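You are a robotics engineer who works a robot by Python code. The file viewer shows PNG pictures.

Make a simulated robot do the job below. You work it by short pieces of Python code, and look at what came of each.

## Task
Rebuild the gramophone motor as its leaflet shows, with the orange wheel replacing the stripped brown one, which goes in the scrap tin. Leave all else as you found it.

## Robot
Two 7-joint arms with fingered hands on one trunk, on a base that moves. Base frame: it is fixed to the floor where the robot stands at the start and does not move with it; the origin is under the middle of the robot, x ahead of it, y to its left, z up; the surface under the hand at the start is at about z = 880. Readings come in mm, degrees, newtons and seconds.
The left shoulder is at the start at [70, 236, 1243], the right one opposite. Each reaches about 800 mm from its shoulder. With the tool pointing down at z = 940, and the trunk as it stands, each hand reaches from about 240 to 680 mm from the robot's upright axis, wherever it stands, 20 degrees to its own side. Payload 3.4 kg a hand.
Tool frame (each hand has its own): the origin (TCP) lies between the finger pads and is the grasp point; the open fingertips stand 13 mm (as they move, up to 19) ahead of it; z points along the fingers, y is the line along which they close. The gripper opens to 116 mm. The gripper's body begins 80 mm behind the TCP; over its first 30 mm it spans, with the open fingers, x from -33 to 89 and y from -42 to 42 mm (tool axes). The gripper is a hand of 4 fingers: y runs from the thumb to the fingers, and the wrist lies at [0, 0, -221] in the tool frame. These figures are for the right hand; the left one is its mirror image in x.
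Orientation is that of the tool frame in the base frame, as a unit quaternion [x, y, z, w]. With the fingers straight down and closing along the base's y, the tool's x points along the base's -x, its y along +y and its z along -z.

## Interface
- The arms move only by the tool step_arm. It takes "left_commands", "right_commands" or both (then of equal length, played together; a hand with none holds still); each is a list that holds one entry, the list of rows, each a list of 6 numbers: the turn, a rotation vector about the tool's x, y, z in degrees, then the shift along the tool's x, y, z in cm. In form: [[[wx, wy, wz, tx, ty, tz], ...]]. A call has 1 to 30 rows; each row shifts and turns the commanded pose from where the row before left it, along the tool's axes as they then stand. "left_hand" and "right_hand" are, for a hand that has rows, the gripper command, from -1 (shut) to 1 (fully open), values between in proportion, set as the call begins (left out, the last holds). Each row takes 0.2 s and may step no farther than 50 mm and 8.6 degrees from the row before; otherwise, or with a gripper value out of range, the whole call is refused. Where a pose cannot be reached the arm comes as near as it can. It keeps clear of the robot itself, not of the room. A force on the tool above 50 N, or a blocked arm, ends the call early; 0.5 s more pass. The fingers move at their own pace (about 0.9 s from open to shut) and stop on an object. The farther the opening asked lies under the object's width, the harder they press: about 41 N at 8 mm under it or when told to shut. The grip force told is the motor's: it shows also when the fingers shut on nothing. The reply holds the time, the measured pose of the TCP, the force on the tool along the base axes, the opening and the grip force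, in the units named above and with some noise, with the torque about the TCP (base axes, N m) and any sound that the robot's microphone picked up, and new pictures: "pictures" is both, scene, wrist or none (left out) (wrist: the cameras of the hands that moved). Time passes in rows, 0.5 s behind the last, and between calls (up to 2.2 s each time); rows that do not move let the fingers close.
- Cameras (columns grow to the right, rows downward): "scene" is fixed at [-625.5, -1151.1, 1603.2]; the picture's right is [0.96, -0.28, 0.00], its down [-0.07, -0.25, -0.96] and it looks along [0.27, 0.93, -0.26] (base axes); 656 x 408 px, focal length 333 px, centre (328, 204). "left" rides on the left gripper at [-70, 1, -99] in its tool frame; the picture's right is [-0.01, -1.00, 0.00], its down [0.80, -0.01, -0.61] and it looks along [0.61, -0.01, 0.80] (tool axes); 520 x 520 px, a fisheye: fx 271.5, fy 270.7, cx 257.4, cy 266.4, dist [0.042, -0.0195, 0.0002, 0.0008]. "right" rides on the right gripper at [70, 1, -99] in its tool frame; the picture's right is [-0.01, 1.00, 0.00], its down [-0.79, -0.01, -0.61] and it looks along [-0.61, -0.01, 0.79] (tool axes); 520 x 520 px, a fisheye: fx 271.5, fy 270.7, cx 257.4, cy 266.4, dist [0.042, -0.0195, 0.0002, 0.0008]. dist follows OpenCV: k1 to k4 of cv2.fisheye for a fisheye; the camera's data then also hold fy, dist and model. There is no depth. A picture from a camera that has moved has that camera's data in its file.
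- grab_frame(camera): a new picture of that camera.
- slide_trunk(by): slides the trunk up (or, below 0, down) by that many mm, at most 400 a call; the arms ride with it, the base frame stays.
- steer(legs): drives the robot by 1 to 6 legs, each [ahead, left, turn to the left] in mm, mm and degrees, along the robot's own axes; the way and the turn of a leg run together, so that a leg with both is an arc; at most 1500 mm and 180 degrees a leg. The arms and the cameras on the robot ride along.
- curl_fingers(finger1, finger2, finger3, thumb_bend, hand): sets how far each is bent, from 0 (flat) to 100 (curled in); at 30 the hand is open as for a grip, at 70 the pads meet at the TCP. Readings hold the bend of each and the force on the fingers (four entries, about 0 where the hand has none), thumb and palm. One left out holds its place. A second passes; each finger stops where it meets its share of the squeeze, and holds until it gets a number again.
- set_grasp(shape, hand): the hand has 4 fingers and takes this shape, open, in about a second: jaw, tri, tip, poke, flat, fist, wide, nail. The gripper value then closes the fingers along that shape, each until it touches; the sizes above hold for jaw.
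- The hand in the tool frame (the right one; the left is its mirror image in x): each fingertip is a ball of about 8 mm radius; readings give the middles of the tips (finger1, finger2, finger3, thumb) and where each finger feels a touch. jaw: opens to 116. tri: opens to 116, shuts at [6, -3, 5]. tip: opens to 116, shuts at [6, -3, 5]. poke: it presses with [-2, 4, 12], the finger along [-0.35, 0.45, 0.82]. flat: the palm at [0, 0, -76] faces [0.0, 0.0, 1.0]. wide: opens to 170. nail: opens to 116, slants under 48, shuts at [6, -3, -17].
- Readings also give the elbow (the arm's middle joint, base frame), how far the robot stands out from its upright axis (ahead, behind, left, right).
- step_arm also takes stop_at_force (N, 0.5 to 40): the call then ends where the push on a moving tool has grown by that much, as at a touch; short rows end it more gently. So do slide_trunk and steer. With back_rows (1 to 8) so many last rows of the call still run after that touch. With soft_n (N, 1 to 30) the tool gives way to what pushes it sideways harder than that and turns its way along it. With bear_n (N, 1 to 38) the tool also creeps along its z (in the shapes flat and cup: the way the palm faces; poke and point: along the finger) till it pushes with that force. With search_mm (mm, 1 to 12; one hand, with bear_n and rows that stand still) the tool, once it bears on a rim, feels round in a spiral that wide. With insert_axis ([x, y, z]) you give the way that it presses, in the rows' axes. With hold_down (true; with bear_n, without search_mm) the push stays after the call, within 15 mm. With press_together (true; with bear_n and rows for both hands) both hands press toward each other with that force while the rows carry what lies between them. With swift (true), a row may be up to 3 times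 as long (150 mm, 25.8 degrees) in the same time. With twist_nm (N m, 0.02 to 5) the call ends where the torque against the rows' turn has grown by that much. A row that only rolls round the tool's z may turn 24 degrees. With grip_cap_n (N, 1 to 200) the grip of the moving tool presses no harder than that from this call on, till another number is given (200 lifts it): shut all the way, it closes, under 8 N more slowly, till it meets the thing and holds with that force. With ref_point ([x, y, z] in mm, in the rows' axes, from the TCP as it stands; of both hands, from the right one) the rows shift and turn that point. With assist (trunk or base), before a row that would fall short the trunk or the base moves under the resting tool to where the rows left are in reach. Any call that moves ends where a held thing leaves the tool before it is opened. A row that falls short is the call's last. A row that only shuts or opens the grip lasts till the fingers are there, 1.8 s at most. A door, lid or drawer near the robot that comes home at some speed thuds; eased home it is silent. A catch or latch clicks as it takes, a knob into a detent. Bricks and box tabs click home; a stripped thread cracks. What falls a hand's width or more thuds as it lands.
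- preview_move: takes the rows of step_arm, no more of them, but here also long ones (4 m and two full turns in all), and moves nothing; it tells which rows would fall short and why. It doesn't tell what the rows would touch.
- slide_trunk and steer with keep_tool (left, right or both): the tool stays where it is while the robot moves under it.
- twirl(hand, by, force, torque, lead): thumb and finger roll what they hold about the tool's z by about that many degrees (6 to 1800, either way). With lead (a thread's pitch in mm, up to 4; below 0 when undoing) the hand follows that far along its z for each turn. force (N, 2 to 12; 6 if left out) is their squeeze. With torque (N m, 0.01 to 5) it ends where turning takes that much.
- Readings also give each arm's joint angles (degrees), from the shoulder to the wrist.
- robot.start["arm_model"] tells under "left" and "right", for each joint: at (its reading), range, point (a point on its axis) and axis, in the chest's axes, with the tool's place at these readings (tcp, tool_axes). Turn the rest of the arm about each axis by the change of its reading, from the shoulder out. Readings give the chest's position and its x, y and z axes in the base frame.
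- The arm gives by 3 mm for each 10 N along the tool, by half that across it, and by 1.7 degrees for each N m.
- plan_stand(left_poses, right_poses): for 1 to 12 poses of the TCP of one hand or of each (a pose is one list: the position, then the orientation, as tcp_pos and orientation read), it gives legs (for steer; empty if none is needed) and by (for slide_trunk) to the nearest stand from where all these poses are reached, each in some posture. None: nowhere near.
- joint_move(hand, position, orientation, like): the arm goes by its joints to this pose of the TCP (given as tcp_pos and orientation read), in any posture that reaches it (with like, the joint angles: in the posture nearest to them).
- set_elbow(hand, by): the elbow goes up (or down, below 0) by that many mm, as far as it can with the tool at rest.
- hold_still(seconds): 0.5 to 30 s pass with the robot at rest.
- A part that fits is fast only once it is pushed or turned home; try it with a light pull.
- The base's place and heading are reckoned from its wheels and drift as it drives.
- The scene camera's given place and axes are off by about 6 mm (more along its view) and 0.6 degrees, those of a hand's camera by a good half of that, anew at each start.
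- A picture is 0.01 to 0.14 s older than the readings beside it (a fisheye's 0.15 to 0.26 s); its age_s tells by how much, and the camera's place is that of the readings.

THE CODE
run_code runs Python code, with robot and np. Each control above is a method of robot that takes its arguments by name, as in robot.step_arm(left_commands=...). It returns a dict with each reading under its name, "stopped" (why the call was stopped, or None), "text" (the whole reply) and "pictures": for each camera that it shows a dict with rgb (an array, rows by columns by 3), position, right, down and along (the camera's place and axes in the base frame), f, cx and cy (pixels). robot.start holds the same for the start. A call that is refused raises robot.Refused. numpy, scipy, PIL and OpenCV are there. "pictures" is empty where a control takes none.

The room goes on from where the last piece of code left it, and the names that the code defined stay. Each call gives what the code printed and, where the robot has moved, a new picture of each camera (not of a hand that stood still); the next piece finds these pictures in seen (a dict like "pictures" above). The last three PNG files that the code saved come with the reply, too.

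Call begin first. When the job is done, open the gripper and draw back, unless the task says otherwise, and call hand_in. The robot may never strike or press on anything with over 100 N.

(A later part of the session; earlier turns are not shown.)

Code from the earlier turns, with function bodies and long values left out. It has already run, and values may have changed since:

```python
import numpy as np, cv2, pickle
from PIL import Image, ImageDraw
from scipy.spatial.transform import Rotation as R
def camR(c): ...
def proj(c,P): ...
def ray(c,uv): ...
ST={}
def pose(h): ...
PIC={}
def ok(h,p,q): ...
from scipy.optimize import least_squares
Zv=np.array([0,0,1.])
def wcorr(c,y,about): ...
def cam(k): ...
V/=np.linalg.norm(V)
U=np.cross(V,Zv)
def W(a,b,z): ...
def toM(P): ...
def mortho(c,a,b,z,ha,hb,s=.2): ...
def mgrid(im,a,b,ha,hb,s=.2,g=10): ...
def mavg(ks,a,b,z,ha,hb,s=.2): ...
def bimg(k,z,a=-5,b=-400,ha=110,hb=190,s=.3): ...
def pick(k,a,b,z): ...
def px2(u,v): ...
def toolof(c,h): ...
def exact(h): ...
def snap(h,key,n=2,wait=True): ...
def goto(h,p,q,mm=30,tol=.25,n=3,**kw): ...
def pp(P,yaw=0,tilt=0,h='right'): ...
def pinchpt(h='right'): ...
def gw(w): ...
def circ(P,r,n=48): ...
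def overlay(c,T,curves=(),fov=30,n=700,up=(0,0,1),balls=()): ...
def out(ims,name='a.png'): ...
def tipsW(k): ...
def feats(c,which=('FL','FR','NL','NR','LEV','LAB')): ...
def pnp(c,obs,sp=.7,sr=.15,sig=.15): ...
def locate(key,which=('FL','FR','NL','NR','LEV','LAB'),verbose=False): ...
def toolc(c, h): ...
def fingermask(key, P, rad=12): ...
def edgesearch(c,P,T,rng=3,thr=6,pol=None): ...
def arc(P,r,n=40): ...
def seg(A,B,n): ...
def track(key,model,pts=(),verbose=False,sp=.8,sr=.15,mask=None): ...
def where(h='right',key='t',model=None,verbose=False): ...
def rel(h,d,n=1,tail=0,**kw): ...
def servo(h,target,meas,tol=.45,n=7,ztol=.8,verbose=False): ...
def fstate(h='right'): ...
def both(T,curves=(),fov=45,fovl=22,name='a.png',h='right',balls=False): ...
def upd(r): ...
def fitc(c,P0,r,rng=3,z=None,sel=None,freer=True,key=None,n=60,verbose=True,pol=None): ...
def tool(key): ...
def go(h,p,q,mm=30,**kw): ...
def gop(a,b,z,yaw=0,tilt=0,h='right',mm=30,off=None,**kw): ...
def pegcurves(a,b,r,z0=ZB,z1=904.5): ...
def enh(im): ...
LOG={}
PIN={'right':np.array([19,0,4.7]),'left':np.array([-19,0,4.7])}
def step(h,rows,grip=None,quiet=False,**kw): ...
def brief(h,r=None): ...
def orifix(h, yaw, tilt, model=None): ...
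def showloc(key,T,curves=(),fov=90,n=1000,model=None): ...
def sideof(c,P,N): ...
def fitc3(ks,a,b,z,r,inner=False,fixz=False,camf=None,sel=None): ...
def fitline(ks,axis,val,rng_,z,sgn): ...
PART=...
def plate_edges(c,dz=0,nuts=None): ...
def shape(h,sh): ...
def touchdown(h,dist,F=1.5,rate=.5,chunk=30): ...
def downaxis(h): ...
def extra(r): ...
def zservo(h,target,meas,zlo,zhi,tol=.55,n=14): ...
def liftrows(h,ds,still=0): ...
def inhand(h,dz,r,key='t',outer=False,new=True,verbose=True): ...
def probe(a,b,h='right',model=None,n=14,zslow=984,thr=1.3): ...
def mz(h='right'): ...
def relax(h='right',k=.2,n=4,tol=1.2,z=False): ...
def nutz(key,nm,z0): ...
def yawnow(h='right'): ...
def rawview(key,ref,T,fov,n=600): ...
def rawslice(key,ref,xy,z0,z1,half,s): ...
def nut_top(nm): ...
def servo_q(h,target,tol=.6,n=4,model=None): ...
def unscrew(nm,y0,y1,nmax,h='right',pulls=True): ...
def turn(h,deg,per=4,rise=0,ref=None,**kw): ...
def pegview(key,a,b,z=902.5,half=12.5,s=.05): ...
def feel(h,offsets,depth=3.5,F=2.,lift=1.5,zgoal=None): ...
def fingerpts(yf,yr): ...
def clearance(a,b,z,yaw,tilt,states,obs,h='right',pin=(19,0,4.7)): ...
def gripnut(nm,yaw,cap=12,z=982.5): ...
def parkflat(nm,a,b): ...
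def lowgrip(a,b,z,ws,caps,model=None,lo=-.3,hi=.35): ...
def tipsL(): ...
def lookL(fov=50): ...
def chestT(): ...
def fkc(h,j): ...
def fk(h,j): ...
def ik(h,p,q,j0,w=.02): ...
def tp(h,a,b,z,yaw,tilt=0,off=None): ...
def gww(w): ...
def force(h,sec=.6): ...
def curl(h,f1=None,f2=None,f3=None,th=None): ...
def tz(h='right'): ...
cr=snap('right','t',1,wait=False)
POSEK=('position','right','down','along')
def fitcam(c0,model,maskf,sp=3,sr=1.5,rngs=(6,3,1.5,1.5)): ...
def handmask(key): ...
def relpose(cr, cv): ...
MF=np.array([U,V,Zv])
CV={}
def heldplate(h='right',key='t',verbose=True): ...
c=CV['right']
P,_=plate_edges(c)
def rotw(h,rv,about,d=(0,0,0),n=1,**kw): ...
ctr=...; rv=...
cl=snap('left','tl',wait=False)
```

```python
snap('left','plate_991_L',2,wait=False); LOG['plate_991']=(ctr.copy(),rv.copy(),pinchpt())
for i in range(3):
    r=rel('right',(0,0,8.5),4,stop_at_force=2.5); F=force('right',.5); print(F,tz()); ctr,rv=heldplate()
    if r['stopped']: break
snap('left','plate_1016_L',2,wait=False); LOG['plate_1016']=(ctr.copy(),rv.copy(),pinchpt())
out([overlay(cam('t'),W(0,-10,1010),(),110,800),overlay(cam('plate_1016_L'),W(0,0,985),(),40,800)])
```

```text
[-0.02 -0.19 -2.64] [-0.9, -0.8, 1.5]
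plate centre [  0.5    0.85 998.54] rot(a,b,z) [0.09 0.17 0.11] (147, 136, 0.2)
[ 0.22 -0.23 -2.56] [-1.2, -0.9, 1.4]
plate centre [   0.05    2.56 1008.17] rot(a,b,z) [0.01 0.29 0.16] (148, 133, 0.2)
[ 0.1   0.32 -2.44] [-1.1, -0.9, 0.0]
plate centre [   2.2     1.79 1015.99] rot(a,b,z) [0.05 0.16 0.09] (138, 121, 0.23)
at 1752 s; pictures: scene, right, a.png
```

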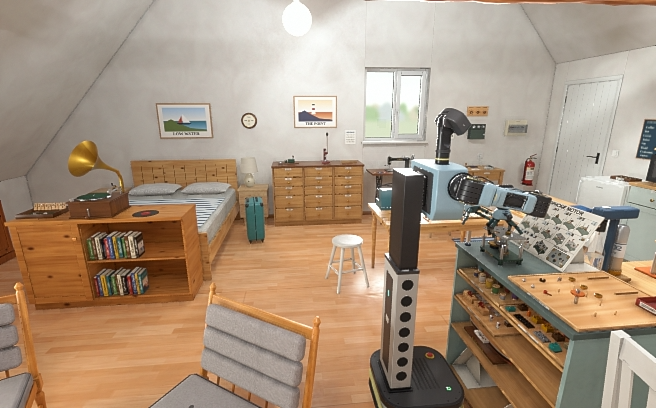

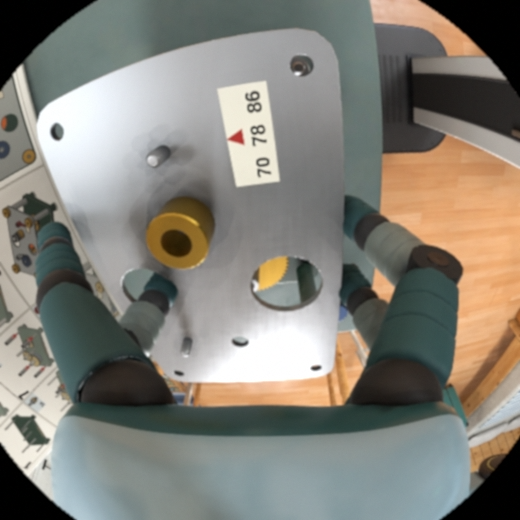

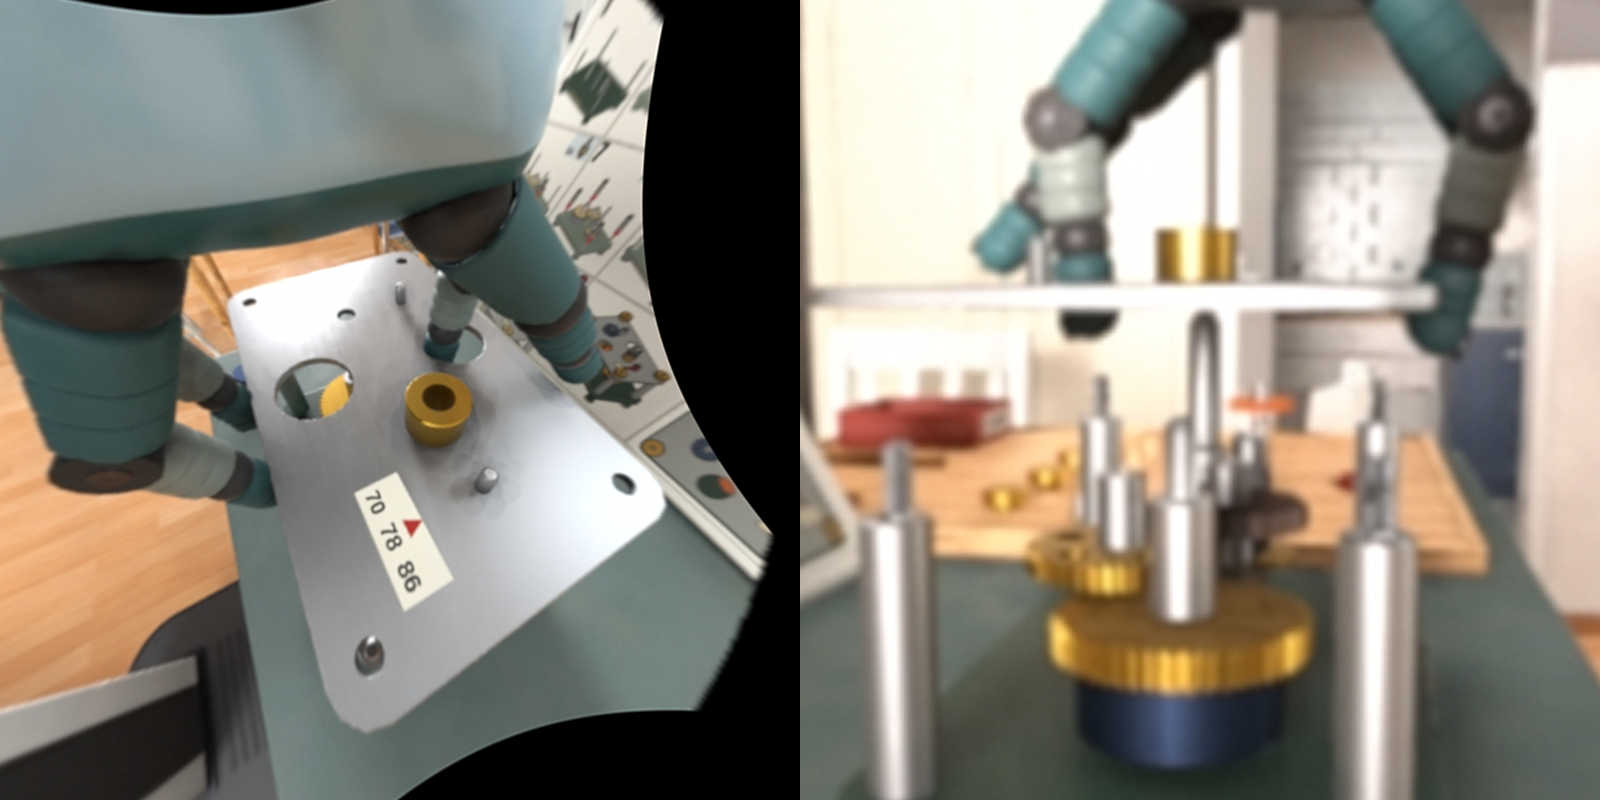

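```python
rel('right',(0,0,30),4)
def plateto(a,b,z,mm=15,**kw):
    global ctr,rv
    ctr,rv=heldplate(verbose=False); d=np.array([a,b,z])-ctr
    r=rel('right',d,max(1,int(np.ceil(np.linalg.norm(d)/mm))),**kw); ctr,rv=heldplate(); return r
PP=(68,-312)
plateto(*PP,1046,mm=15); print(tz(),ST['right_joint angles'])
plateto(*PP,930,mm=10,stop_at_force=2.5); print(tz(),force('right'))
cl=snap('left','tl',wait=False)
out([overlay(cam('t'),W(*PP,920),(),120,800),overlay(cl,W(*PP,915),(),30,800)])
```

```text
plate centre [  66.09 -310.65 1049.08] rot(a,b,z) [0.39 0.57 0.36] (140, 119, 0.17)
[-1.9, -1.4, 1.4] [78.7, 60.8, -84.0, 105.8, -97.9, 86.9, 53.5]
plate centre [  68.58 -312.34  929.17] rot(a,b,z) [0.61 1.08 0.37] (142, 129, 0.21)
[-2.1, -2.1, 0.7] [-0.18 -0.07 -2.84]
at 1767 s; pictures: scene, right, a.png
```

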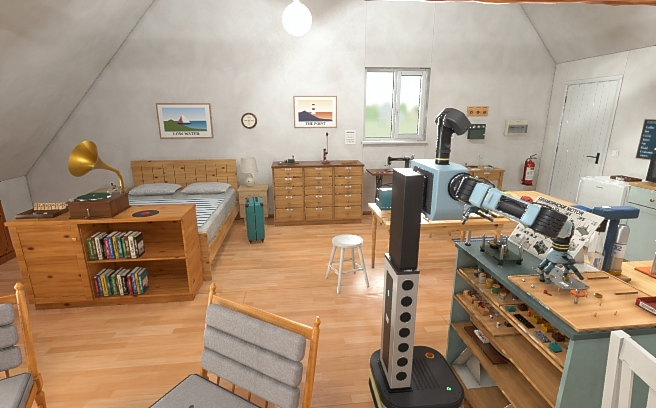

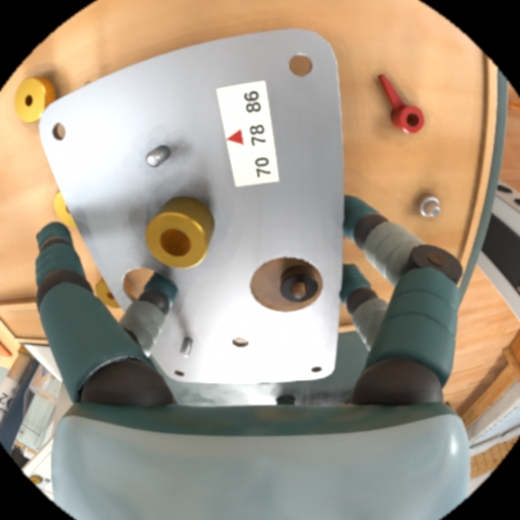

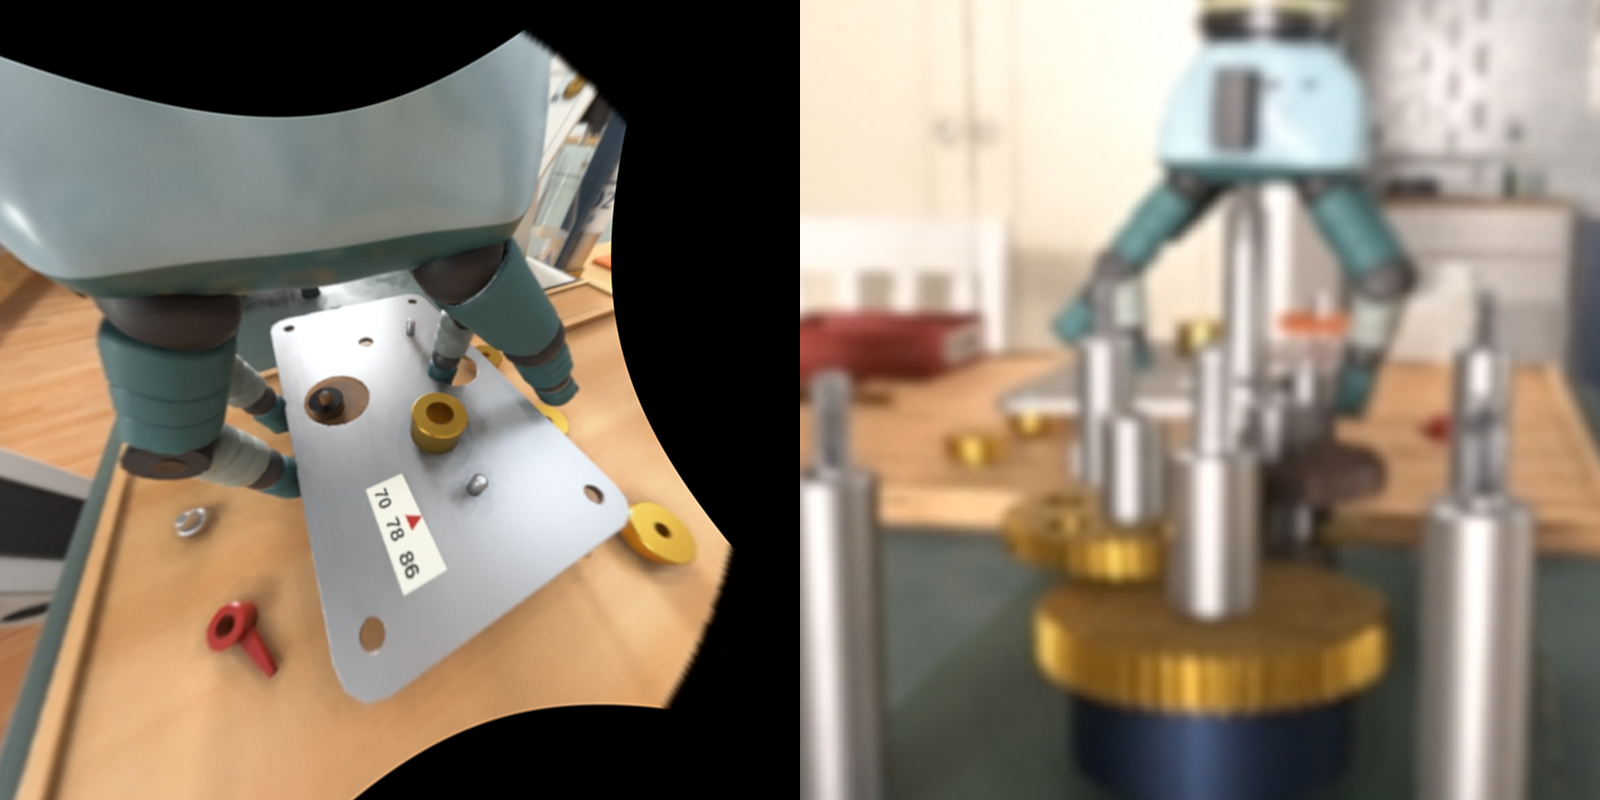

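```python
rotw('right',(-.55,-1.0,-.3),W(*ctr))
r=plateto(*PP,915,mm=4,stop_at_force=2)
hit=touchdown('right',10,F=1.5,rate=.5); print(hit,force('right'),ST['right_moment']); ctr,rv=heldplate()
for i in range(4):
    F=force('right',.5)
    if F[2]>-.5: break
    rel('right',(0,0,-.6)); 
print(force('right'),ST['right_moment'],tz()); ctr,rv=heldplate(); print(pinchpt())
cl=snap('left','tl',wait=False)
out([overlay(cam('t'),W(*PP,910),(),120,800),overlay(cl,W(*PP,915),(),22,800)])
```

```text
plate centre [  66.1  -313.39  913.07] rot(a,b,z) [0.13 0.21 0.44] (143, 136, 0.19)
  STOP: stopped in row 9 (right hand): the force on the tool changed by as much as was asked; the commanded pose now l
True [ 0.09  0.07 -1.08] [0.03, 0.0, 0.03]
plate centre [  67.5  -314.11  909.43] rot(a,b,z) [ 0.37 -0.03  0.51] (137, 128, 0.15)
[ 0.02 -0.78  1.38] [0.01, 0.1, 0.01] [0.5, -0.7, 1.1]
plate centre [  67.51 -314.1   909.48] rot(a,b,z) [0.36 0.   0.48] (139, 131, 0.14)
[  43.83 -323.16  898.95]
at 1777 s; pictures: scene, right, a.png
```

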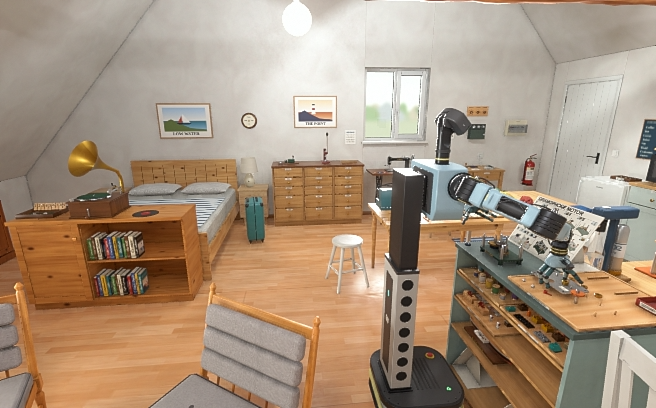

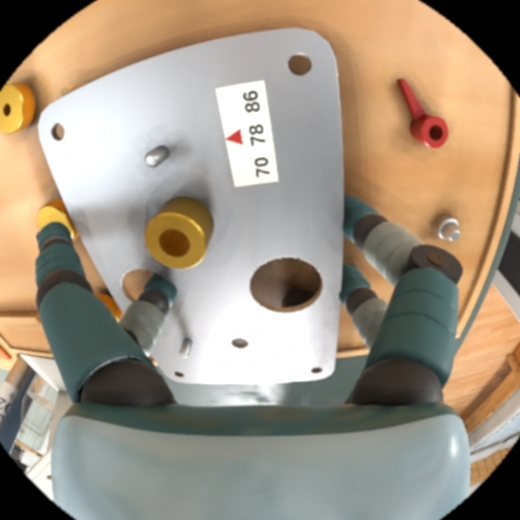

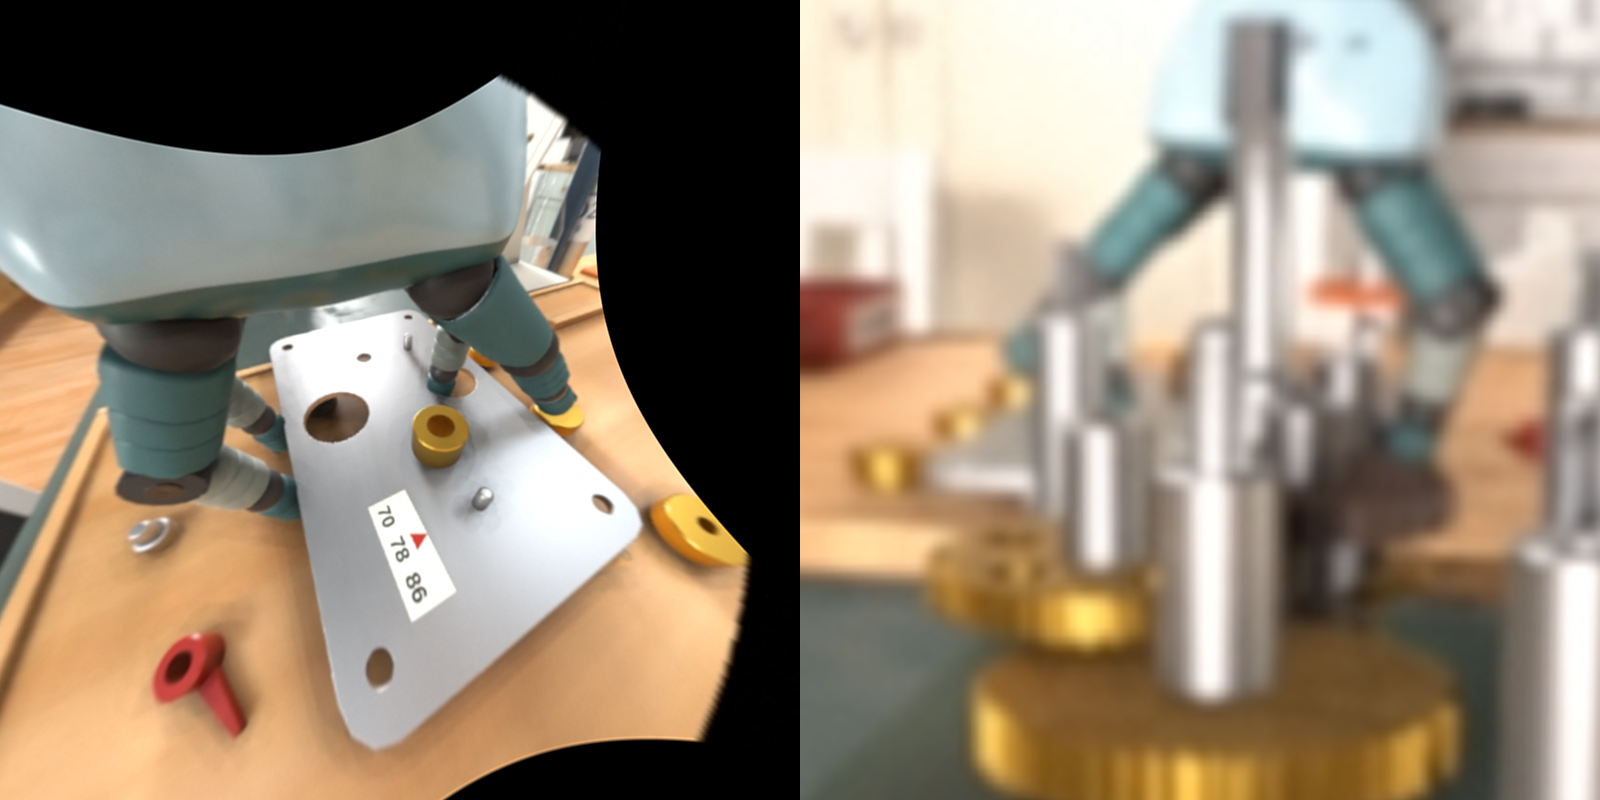

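```python
rel('right',(0,0,.5)); LOG['plate_put']=pinchpt()
curl('right',45,42,43); print(ST['right_bend'],force('right')); fstate()
curl('right',41,38,40); print(ST['right_bend'],force('right')); fstate()
ctr,rv=heldplate(); LOG['plate_parked']=(ctr.copy(),rv.copy()); CV['parked']=dict(CV['right'])
r=rel('right',(0,0,22),11,stop_at_force=1.5); print(force('right'))
if not r['stopped']: rel('right',(0,0,110),5)
ctr,rv=LOG['plate_parked']; Rp=R.from_rotvec(np.radians(rv)@MF)
def toPark(X): return Rp.apply(np.asarray(X)-W(0,0,973))+W(*LOG['plate_parked'][0])
c=snap('right','plate_parked'); out([overlay(c,W(*PP,910),[toPark(plate_edges(c)[0])],90,800)])
```

```text
[47.0, 45.0, 42.0, 0.0] [-0.65 -0.74  3.78]
  w 119.5 g 2.5 ff [0.1, 2.8, 1.1, 0.1, 0.0, 0.0] tips [[18.6, 40.9, 4.7], [-18.9, 46.3, 5.5], [-19.2, -48.2, 6.2], [18.9, -92.1, -12.2]] {'right_touch': [None, [-20.9, 48.5, 10.7], [-18.6, -41.6, 1.1], None]}
[41.0, 39.0, 40.0, 0.0] [ 0.12 -0.01  1.27]
  w 128.4 g 1.5 ff [0.3, 2.2, 0.1, 0.1, 0.0, 0.0] tips [[19.2, 50.3, 5.0], [-19.1, 54.7, 5.3], [-18.2, -52.1, 5.8], [18.9, -92.1, -12.2]] {'right_touch': [[13.8, 55.4, 13.3], [-21.7, 60.3, 11.9], None, None]}
plate centre [  67.65 -314.61  908.75] rot(a,b,z) [0.32 0.17 0.3 ] (155, 146, 0.18)
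[0.07 0.18 0.5 ]
at 1787 s; pictures: scene, right, a.png
```

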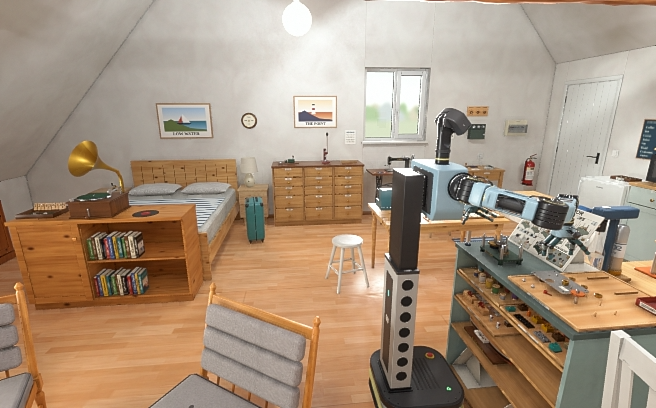

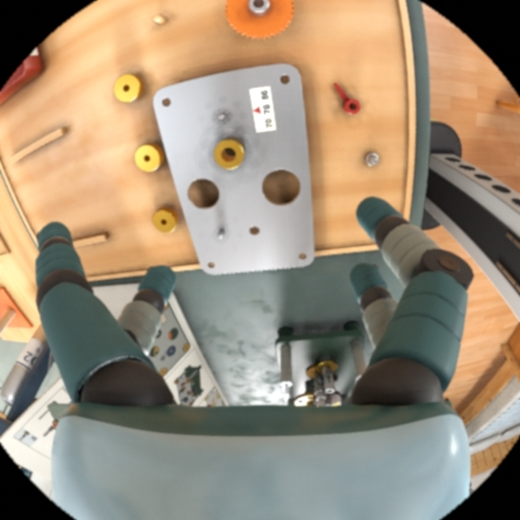

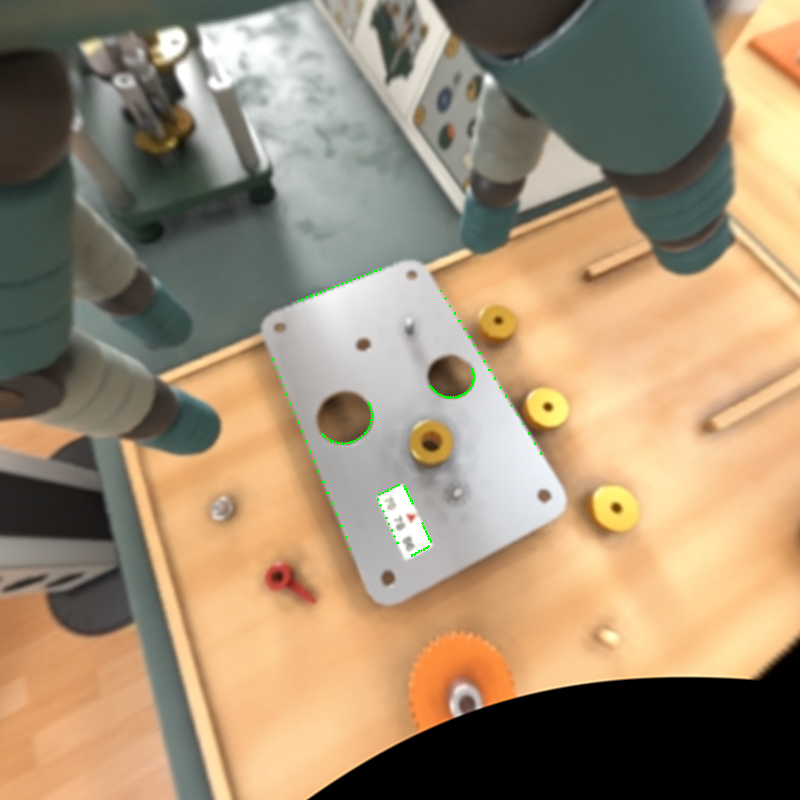

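```python
shape('right','wide'); PIN['right']=np.array([19,0,4.7])
gop(0,-150,1080,45,0)
ims=[]
for i,(a,b,z,y) in enumerate([(30,-5,1035,0),(0,35,1035,90),(-45,0,1035,180),(0,-45,1035,270)]):
    if i: turn('right',y-yawnow(),8,world=True)
    gop(a,b,z,y,0,mm=20); c=snap('right','o%d'%i,3)
    ims.append(mgrid(enh(mortho(c,0,0,953,70,105,.25)),0,0,70,105,.25,10))
Image.fromarray(np.vstack([np.hstack(ims[:2]),np.hstack(ims[2:])])).save('a.png')
```

```text
at 1808 s; pictures: scene, right, a.png
```

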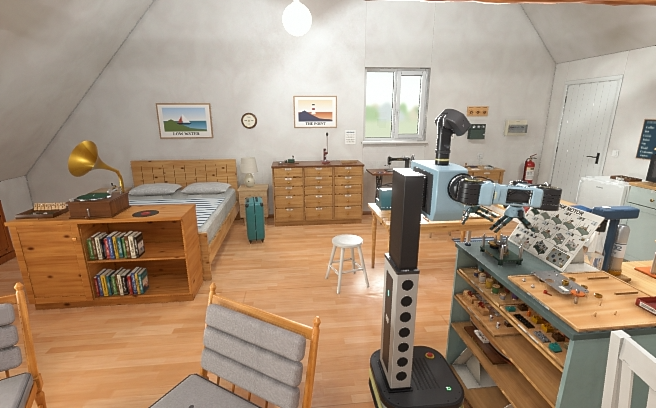

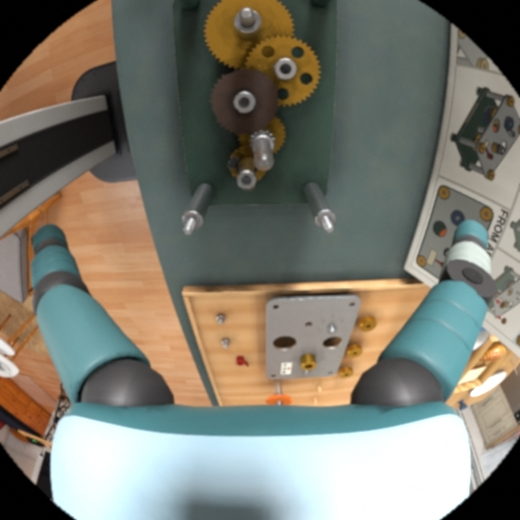

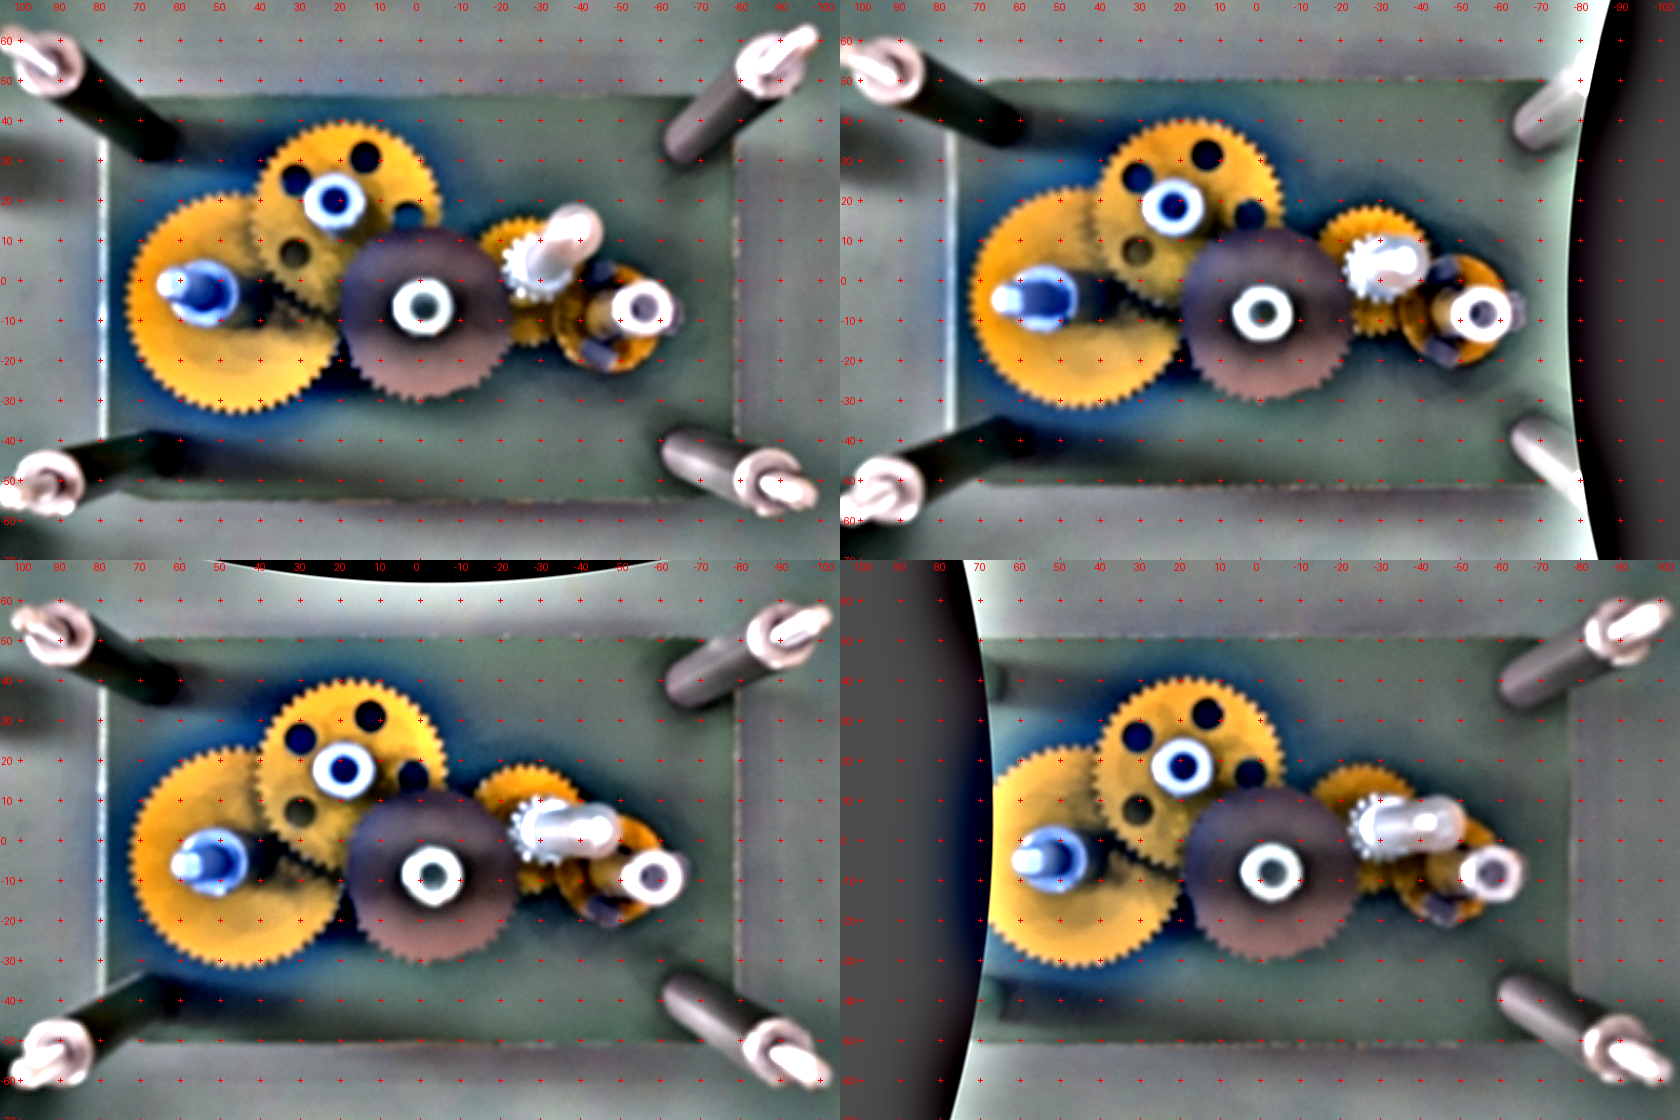

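```python
ks=['o0','o1','o2','o3']
def fitring(ks,a,b,z,r,camf=cam,fixz=False):
    x=np.array([a,b,z,r],float)
    for rg in(3,1.5,1.2):
        D=[]
        for k in ks:
            c=camf(k); P,T,N=arc(W(*x[:3]),x[3],32); m=fingermask(k,P)
            if m.sum()<8: continue
            e,n,g=edgesearch(c,P[m],T[m],rg); D.append((c['position'],ray(c,e[g])))
        def res(x):
            C=W(*x[:3]); o=[]
            for p,d in D:
                E=p+d*((x[2]-p[2])/d[:,2])[:,None]; o.append(np.hypot(*(E-C)[:,:2].T)-x[3])
            return np.r_[np.concatenate(o),(x[2]-z)*(30 if fixz else .05)]
        s_=least_squares(res,x,loss='cauchy',f_scale=.2); x=s_.x
    return x,round(float(np.median(abs(s_.fun))),2),len(s_.fun)
G={'w2o':(17.4,18.5,968,6.7),'w2i':(17.4,18.5,968,3.2),'bro':(-7.7,-1.3,968,6.7),'bri':(-7.7,-1.3,968,3.2),'gvo':(-7.5,-52.5,968,6.7),'gvi':(-7.5,-52.5,968,3.2)}
for k,v in G.items(): print(k,fitring(ks,*v,fixz=True))
ims=[mgrid(mortho(cam(k),0,0,968,62,98,.25),0,0,62,98,.25,10) for k in('o0','o2')]
ims2=[mgrid(enh(mortho(cam(k),0,0,909,76,110,.28)),0,0,76,110,.28,10) for k in('o0','o2')]
out(ims,'a.png'); out(ims2,'b.png')
```

```text
w2o (array([ 16.89,  18.37, 968.  ,   6.31]), 0.18, 96)
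w2i (array([ 16.79,  18.77, 968.  ,   3.15]), 0.18, 109)
bro (array([ -7.61,  -2.05, 968.  ,   6.25]), 0.26, 104)
bri (array([ -7.68,  -1.71, 968.  ,   3.18]), 0.17, 101)
gvo (array([ -7.82, -52.37, 968.  ,   6.39]), 0.19, 95)
gvi (array([ -7.97, -52.44, 968.  ,   3.25]), 0.2, 104)
at 1808 s; pictures: a.png, b.png
```

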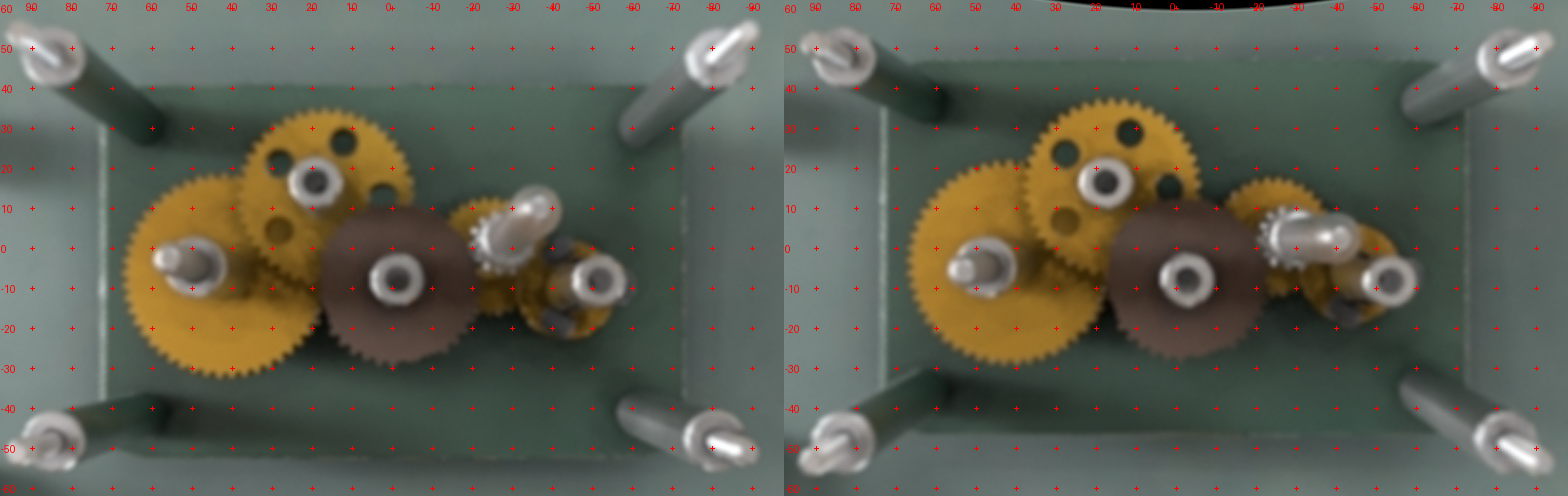

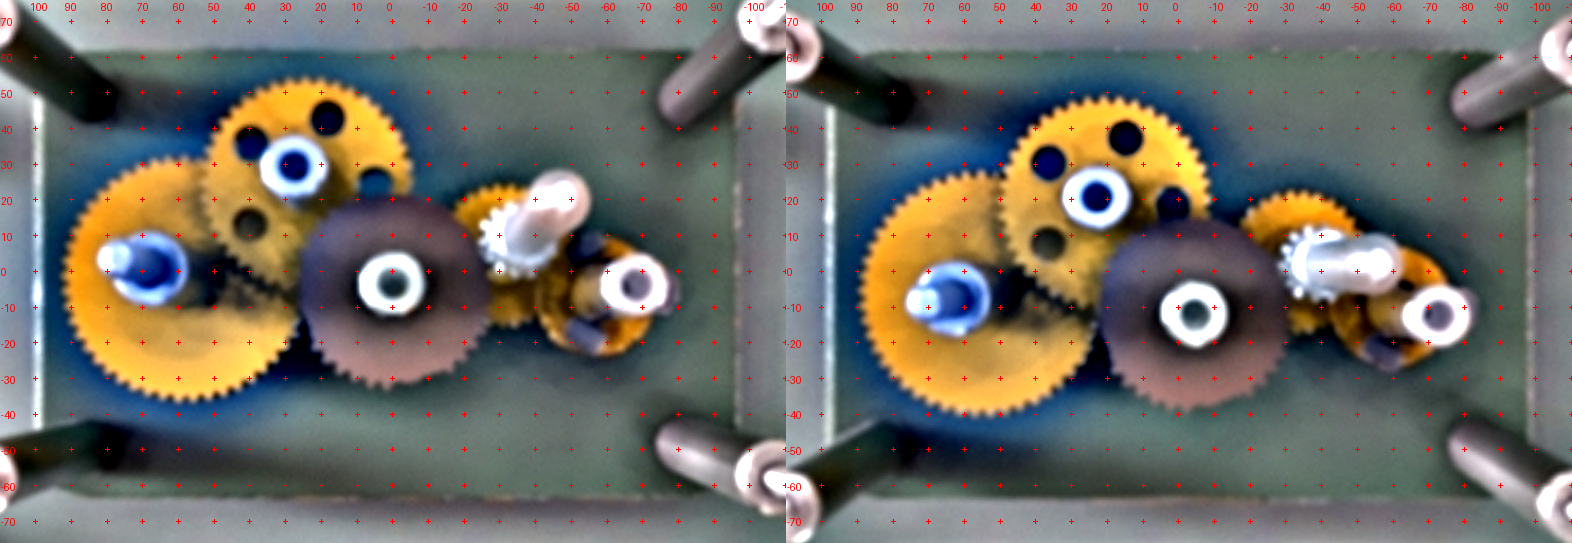

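```python
PART.update(w2=(16.85,18.6),wheel=(-7.65,-1.8),gov=(-7.9,-52.4))
rel('right',(0,-20,45),2); turn('right',90-yawnow(),8,world=True); gop(60,-300,1080,30,0); gop(120,-420,1070,0,20)
for s in[(250,-500,1040,-10,45),(319,-533,960,-10,45),(319,-533,960,-10,55),(319,-533,960,0,40),(319,-533,960,10,50)]:
    print(s,ok('right',*tp('right',*s)))
c=snap('right','tin0',2)
p,q=tp('right',230,-490,1050,-10,40)
if ok('right',p,q): go('right',p,q,mm=25)
c1=snap('right','tin1',2); print(ST['right_joint angles'])
out([mgrid(mortho(k,320,-530,915,120,120,.3),320,-530,120,120,.3,20) for k in(c,c1)])
```

```text
(250, -500, 1040, -10, 45) True
right hand would fall short: row 5 (row 5: the arm is stretched; short by 29.0 mm and 3.0 degrees; the last pose is in reach with the trunk moved by -100.0 mm; with assist the robot looks for a place 
(319, -533, 960, -10, 45) False
right hand would fall short: row 5 (row 5: the arm is stretched; short by 8.0 mm and 1.0 degrees; the last pose is in reach with the trunk moved by -50.0 mm; with assist the robot looks for a place fr
(319, -533, 960, -10, 55) False
right hand would fall short: row 5 (row 5: the arm is stretched; short by 50.0 mm and 4.0 degrees; no clear posture reaches the last pose from here; it does with the base 100.0 mm ahead and 0.0 to the
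(319, -533, 960, 0, 40) False
right hand would fall short: row 5 (row 5: the arm is stretched; short by 39.0 mm and 5.0 degrees; no clear posture reaches the last pose from here; it does with the base 100.0 mm ahead and 0.0 to the
(319, -533, 960, 10, 50) False
[82.0, 60.6, -90.6, 73.8, -113.5, 46.2, 124.8]
at 1822 s; pictures: scene, right, a.png
```

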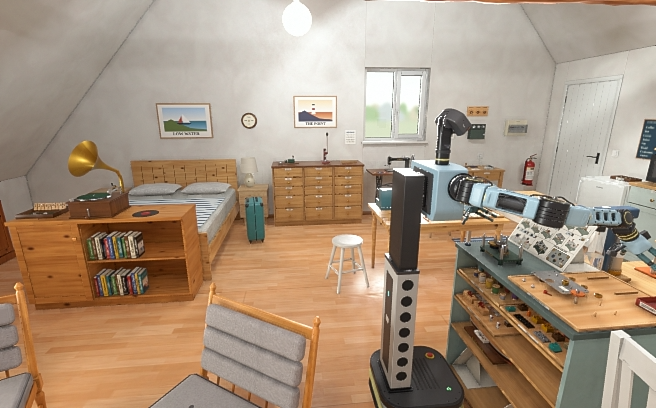

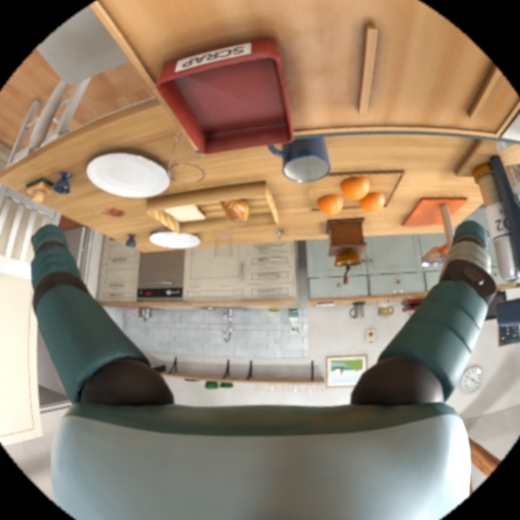

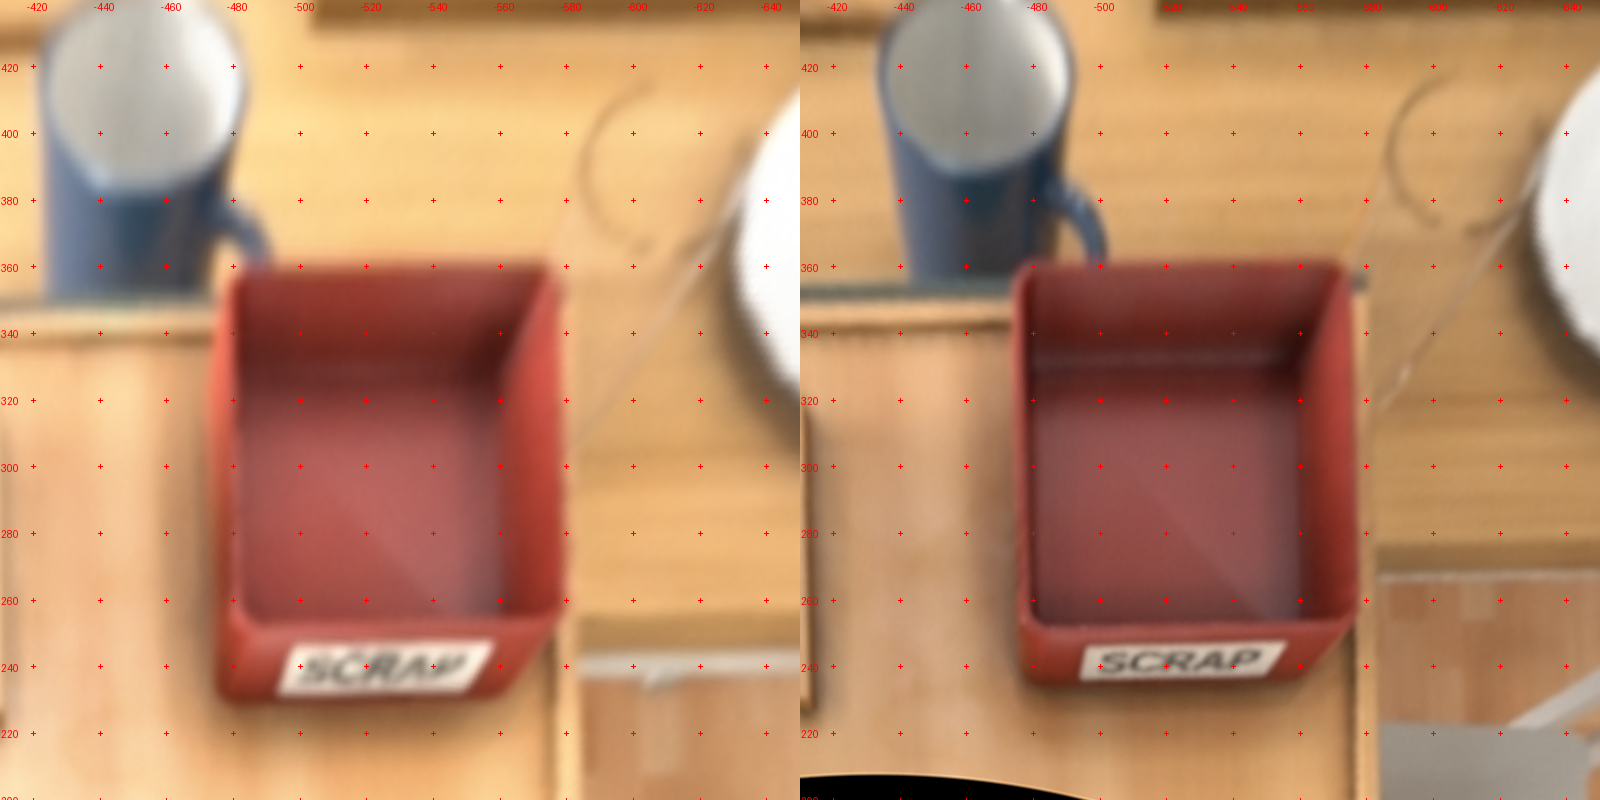

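```python
for s in[(288,-520,950,-12,52),(288,-520,928,-12,52),(295,-522,930,-12,55)]:
    print(s,ok('right',*tp('right',*s)))
gop(120,-420,1070,0,15); gop(20,-200,1080,45,0); gop(*PART['wheel'],1050,90,0)
shape('right','jaw'); PIN['right']=np.array([19,0,4.7]); step('right',[[0]*6],quiet=True,grip_cap_n=14)
curl('right',62,30,30,62); upd(robot.hold_still(seconds=1)); print(ST['right_bend'],ST['right_fingertips'])
def open_edges(c,wheel=True):
    Ps=[];Ts=[]
    def add(P,T,m): Ps.append(P[m]);Ts.append(T[m])
    for nm in ['w2','gov']+(['wheel'] if wheel else []):
        P,T,N=arc(W(*PART[nm],968),3.18,20); add(P,T,sideof(c,P,N)>-2)
        P,T,N=arc(W(*PART[nm],968),6.32,28); add(P,T,sideof(c,P,N)<-.03)
    for A,B,N in[((62.5,-65),(62.5,65),U),((-62.5,-65),(-62.5,65),-U),((-30,98),(30,98),V),((-30,-98),(30,-98),-V)]:
        P,T=seg(W(*A,909),W(*B,909),14); add(P,T,sideof(c,P,np.tile(N,(14,1)))<-.03)
    return np.vstack(Ps),np.vstack(Ts)
gop(*PART['wheel'],1015,90,0,mm=15)
P,q=where('right',model=open_edges,verbose=True); print(P)
out([showloc('t',W(0,0,960),fov=70,n=900,model=open_edges)])
```

```text
(288, -520, 950, -12, 52) True
(288, -520, 928, -12, 52) True
(295, -522, 930, -12, 55) True
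[57.0, 30.0, 30.0, 62.0] [[19.0, 25.9, 8.2], [-18.5, 65.3, 4.6], [-18.5, -65.9, 5.0], [19.4, -21.0, 4.5]]
track t [-0.08 -0.01  0.05  0.39  0.18  0.29] n 116 inl 96 med 0.21
[  -6.65   -3.63 1013.03]
at 1834 s; pictures: scene, right, a.png
```

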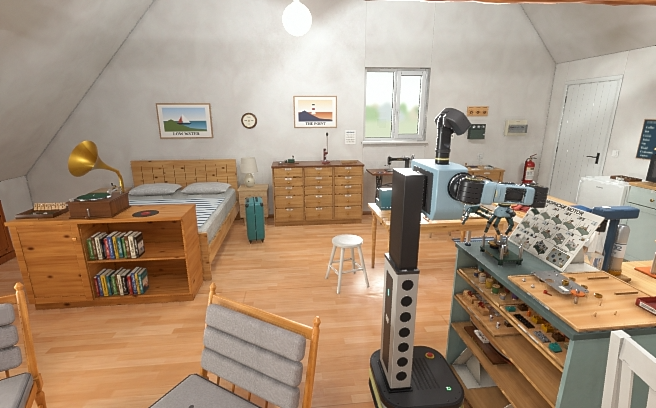

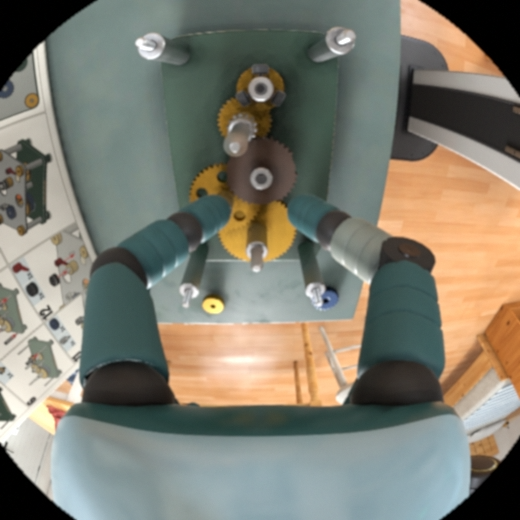

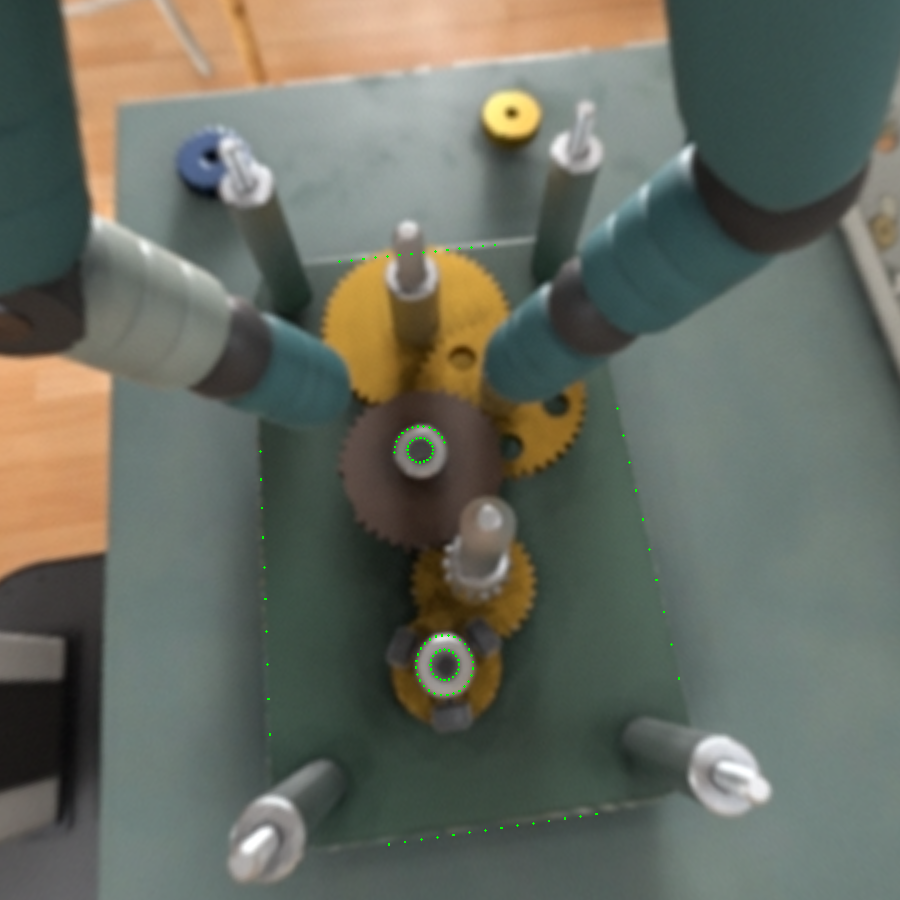

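```python
curl('right',62,None,None,62); upd(robot.hold_still(seconds=.6)); print(ST['right_bend'],ST['right_fingertips'])
OM=open_edges
e=servo_q('right',(*PART['wheel'],985),n=2,model=OM); print(e,orifix('right',90,0,model=OM))
r=rel('right',(0,0,-14),7,stop_at_force=1.5)
e=servo_q('right',(*PART['wheel'],968),n=3,tol=.5,model=OM); print(e,force('right'))
P=probe(*PART['wheel'],model=OM,n=10,zslow=966.5)
cl=snap('left','tl',wait=False)
out([showloc('t',W(*PART['wheel'],965),fov=60,n=800,model=OM),overlay(cl,W(*PART['wheel'],960),(),25,800)]); fstate()
```

```text
[62.0, 30.0, 30.0, 62.0] [[19.7, 19.0, 4.6], [-18.5, 65.3, 4.6], [-18.5, -65.9, 5.0], [19.4, -21.0, 4.5]]
[-0.53  0.58  0.08] [-0.2  -0.08  0.05]
[-0.21 -0.25  0.33] [ 0.16  0.24 -0.27]
    [ -7.36  -1.62 967.63] -1.0
    [ -7.99  -2.15 966.24] -0.1
    [ -7.08  -1.02 966.72] 0.1
    [ -8.05  -2.38 965.79] -0.8
    [ -8.06  -1.11 965.16] 0.2
    [ -8.07  -1.99 965.66] -0.7
    [ -7.17  -2.79 964.96] -0.2
    [ -7.1   -1.67 964.63] 1.6
  w 24.5 g 1.0 ff [2.0, 0.0, 0.0, 0.0, 0.0, 0.0] tips [[18.4, 18.6, 5.5], [-18.5, 65.3, 4.6], [-18.5, -65.9, 5.0], [19.4, -21.0, 4.5]] {'right_touch': [[21.1, 20.6, 13.8], None, None, None]}
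at 1852 s; pictures: scene, right, a.png
```

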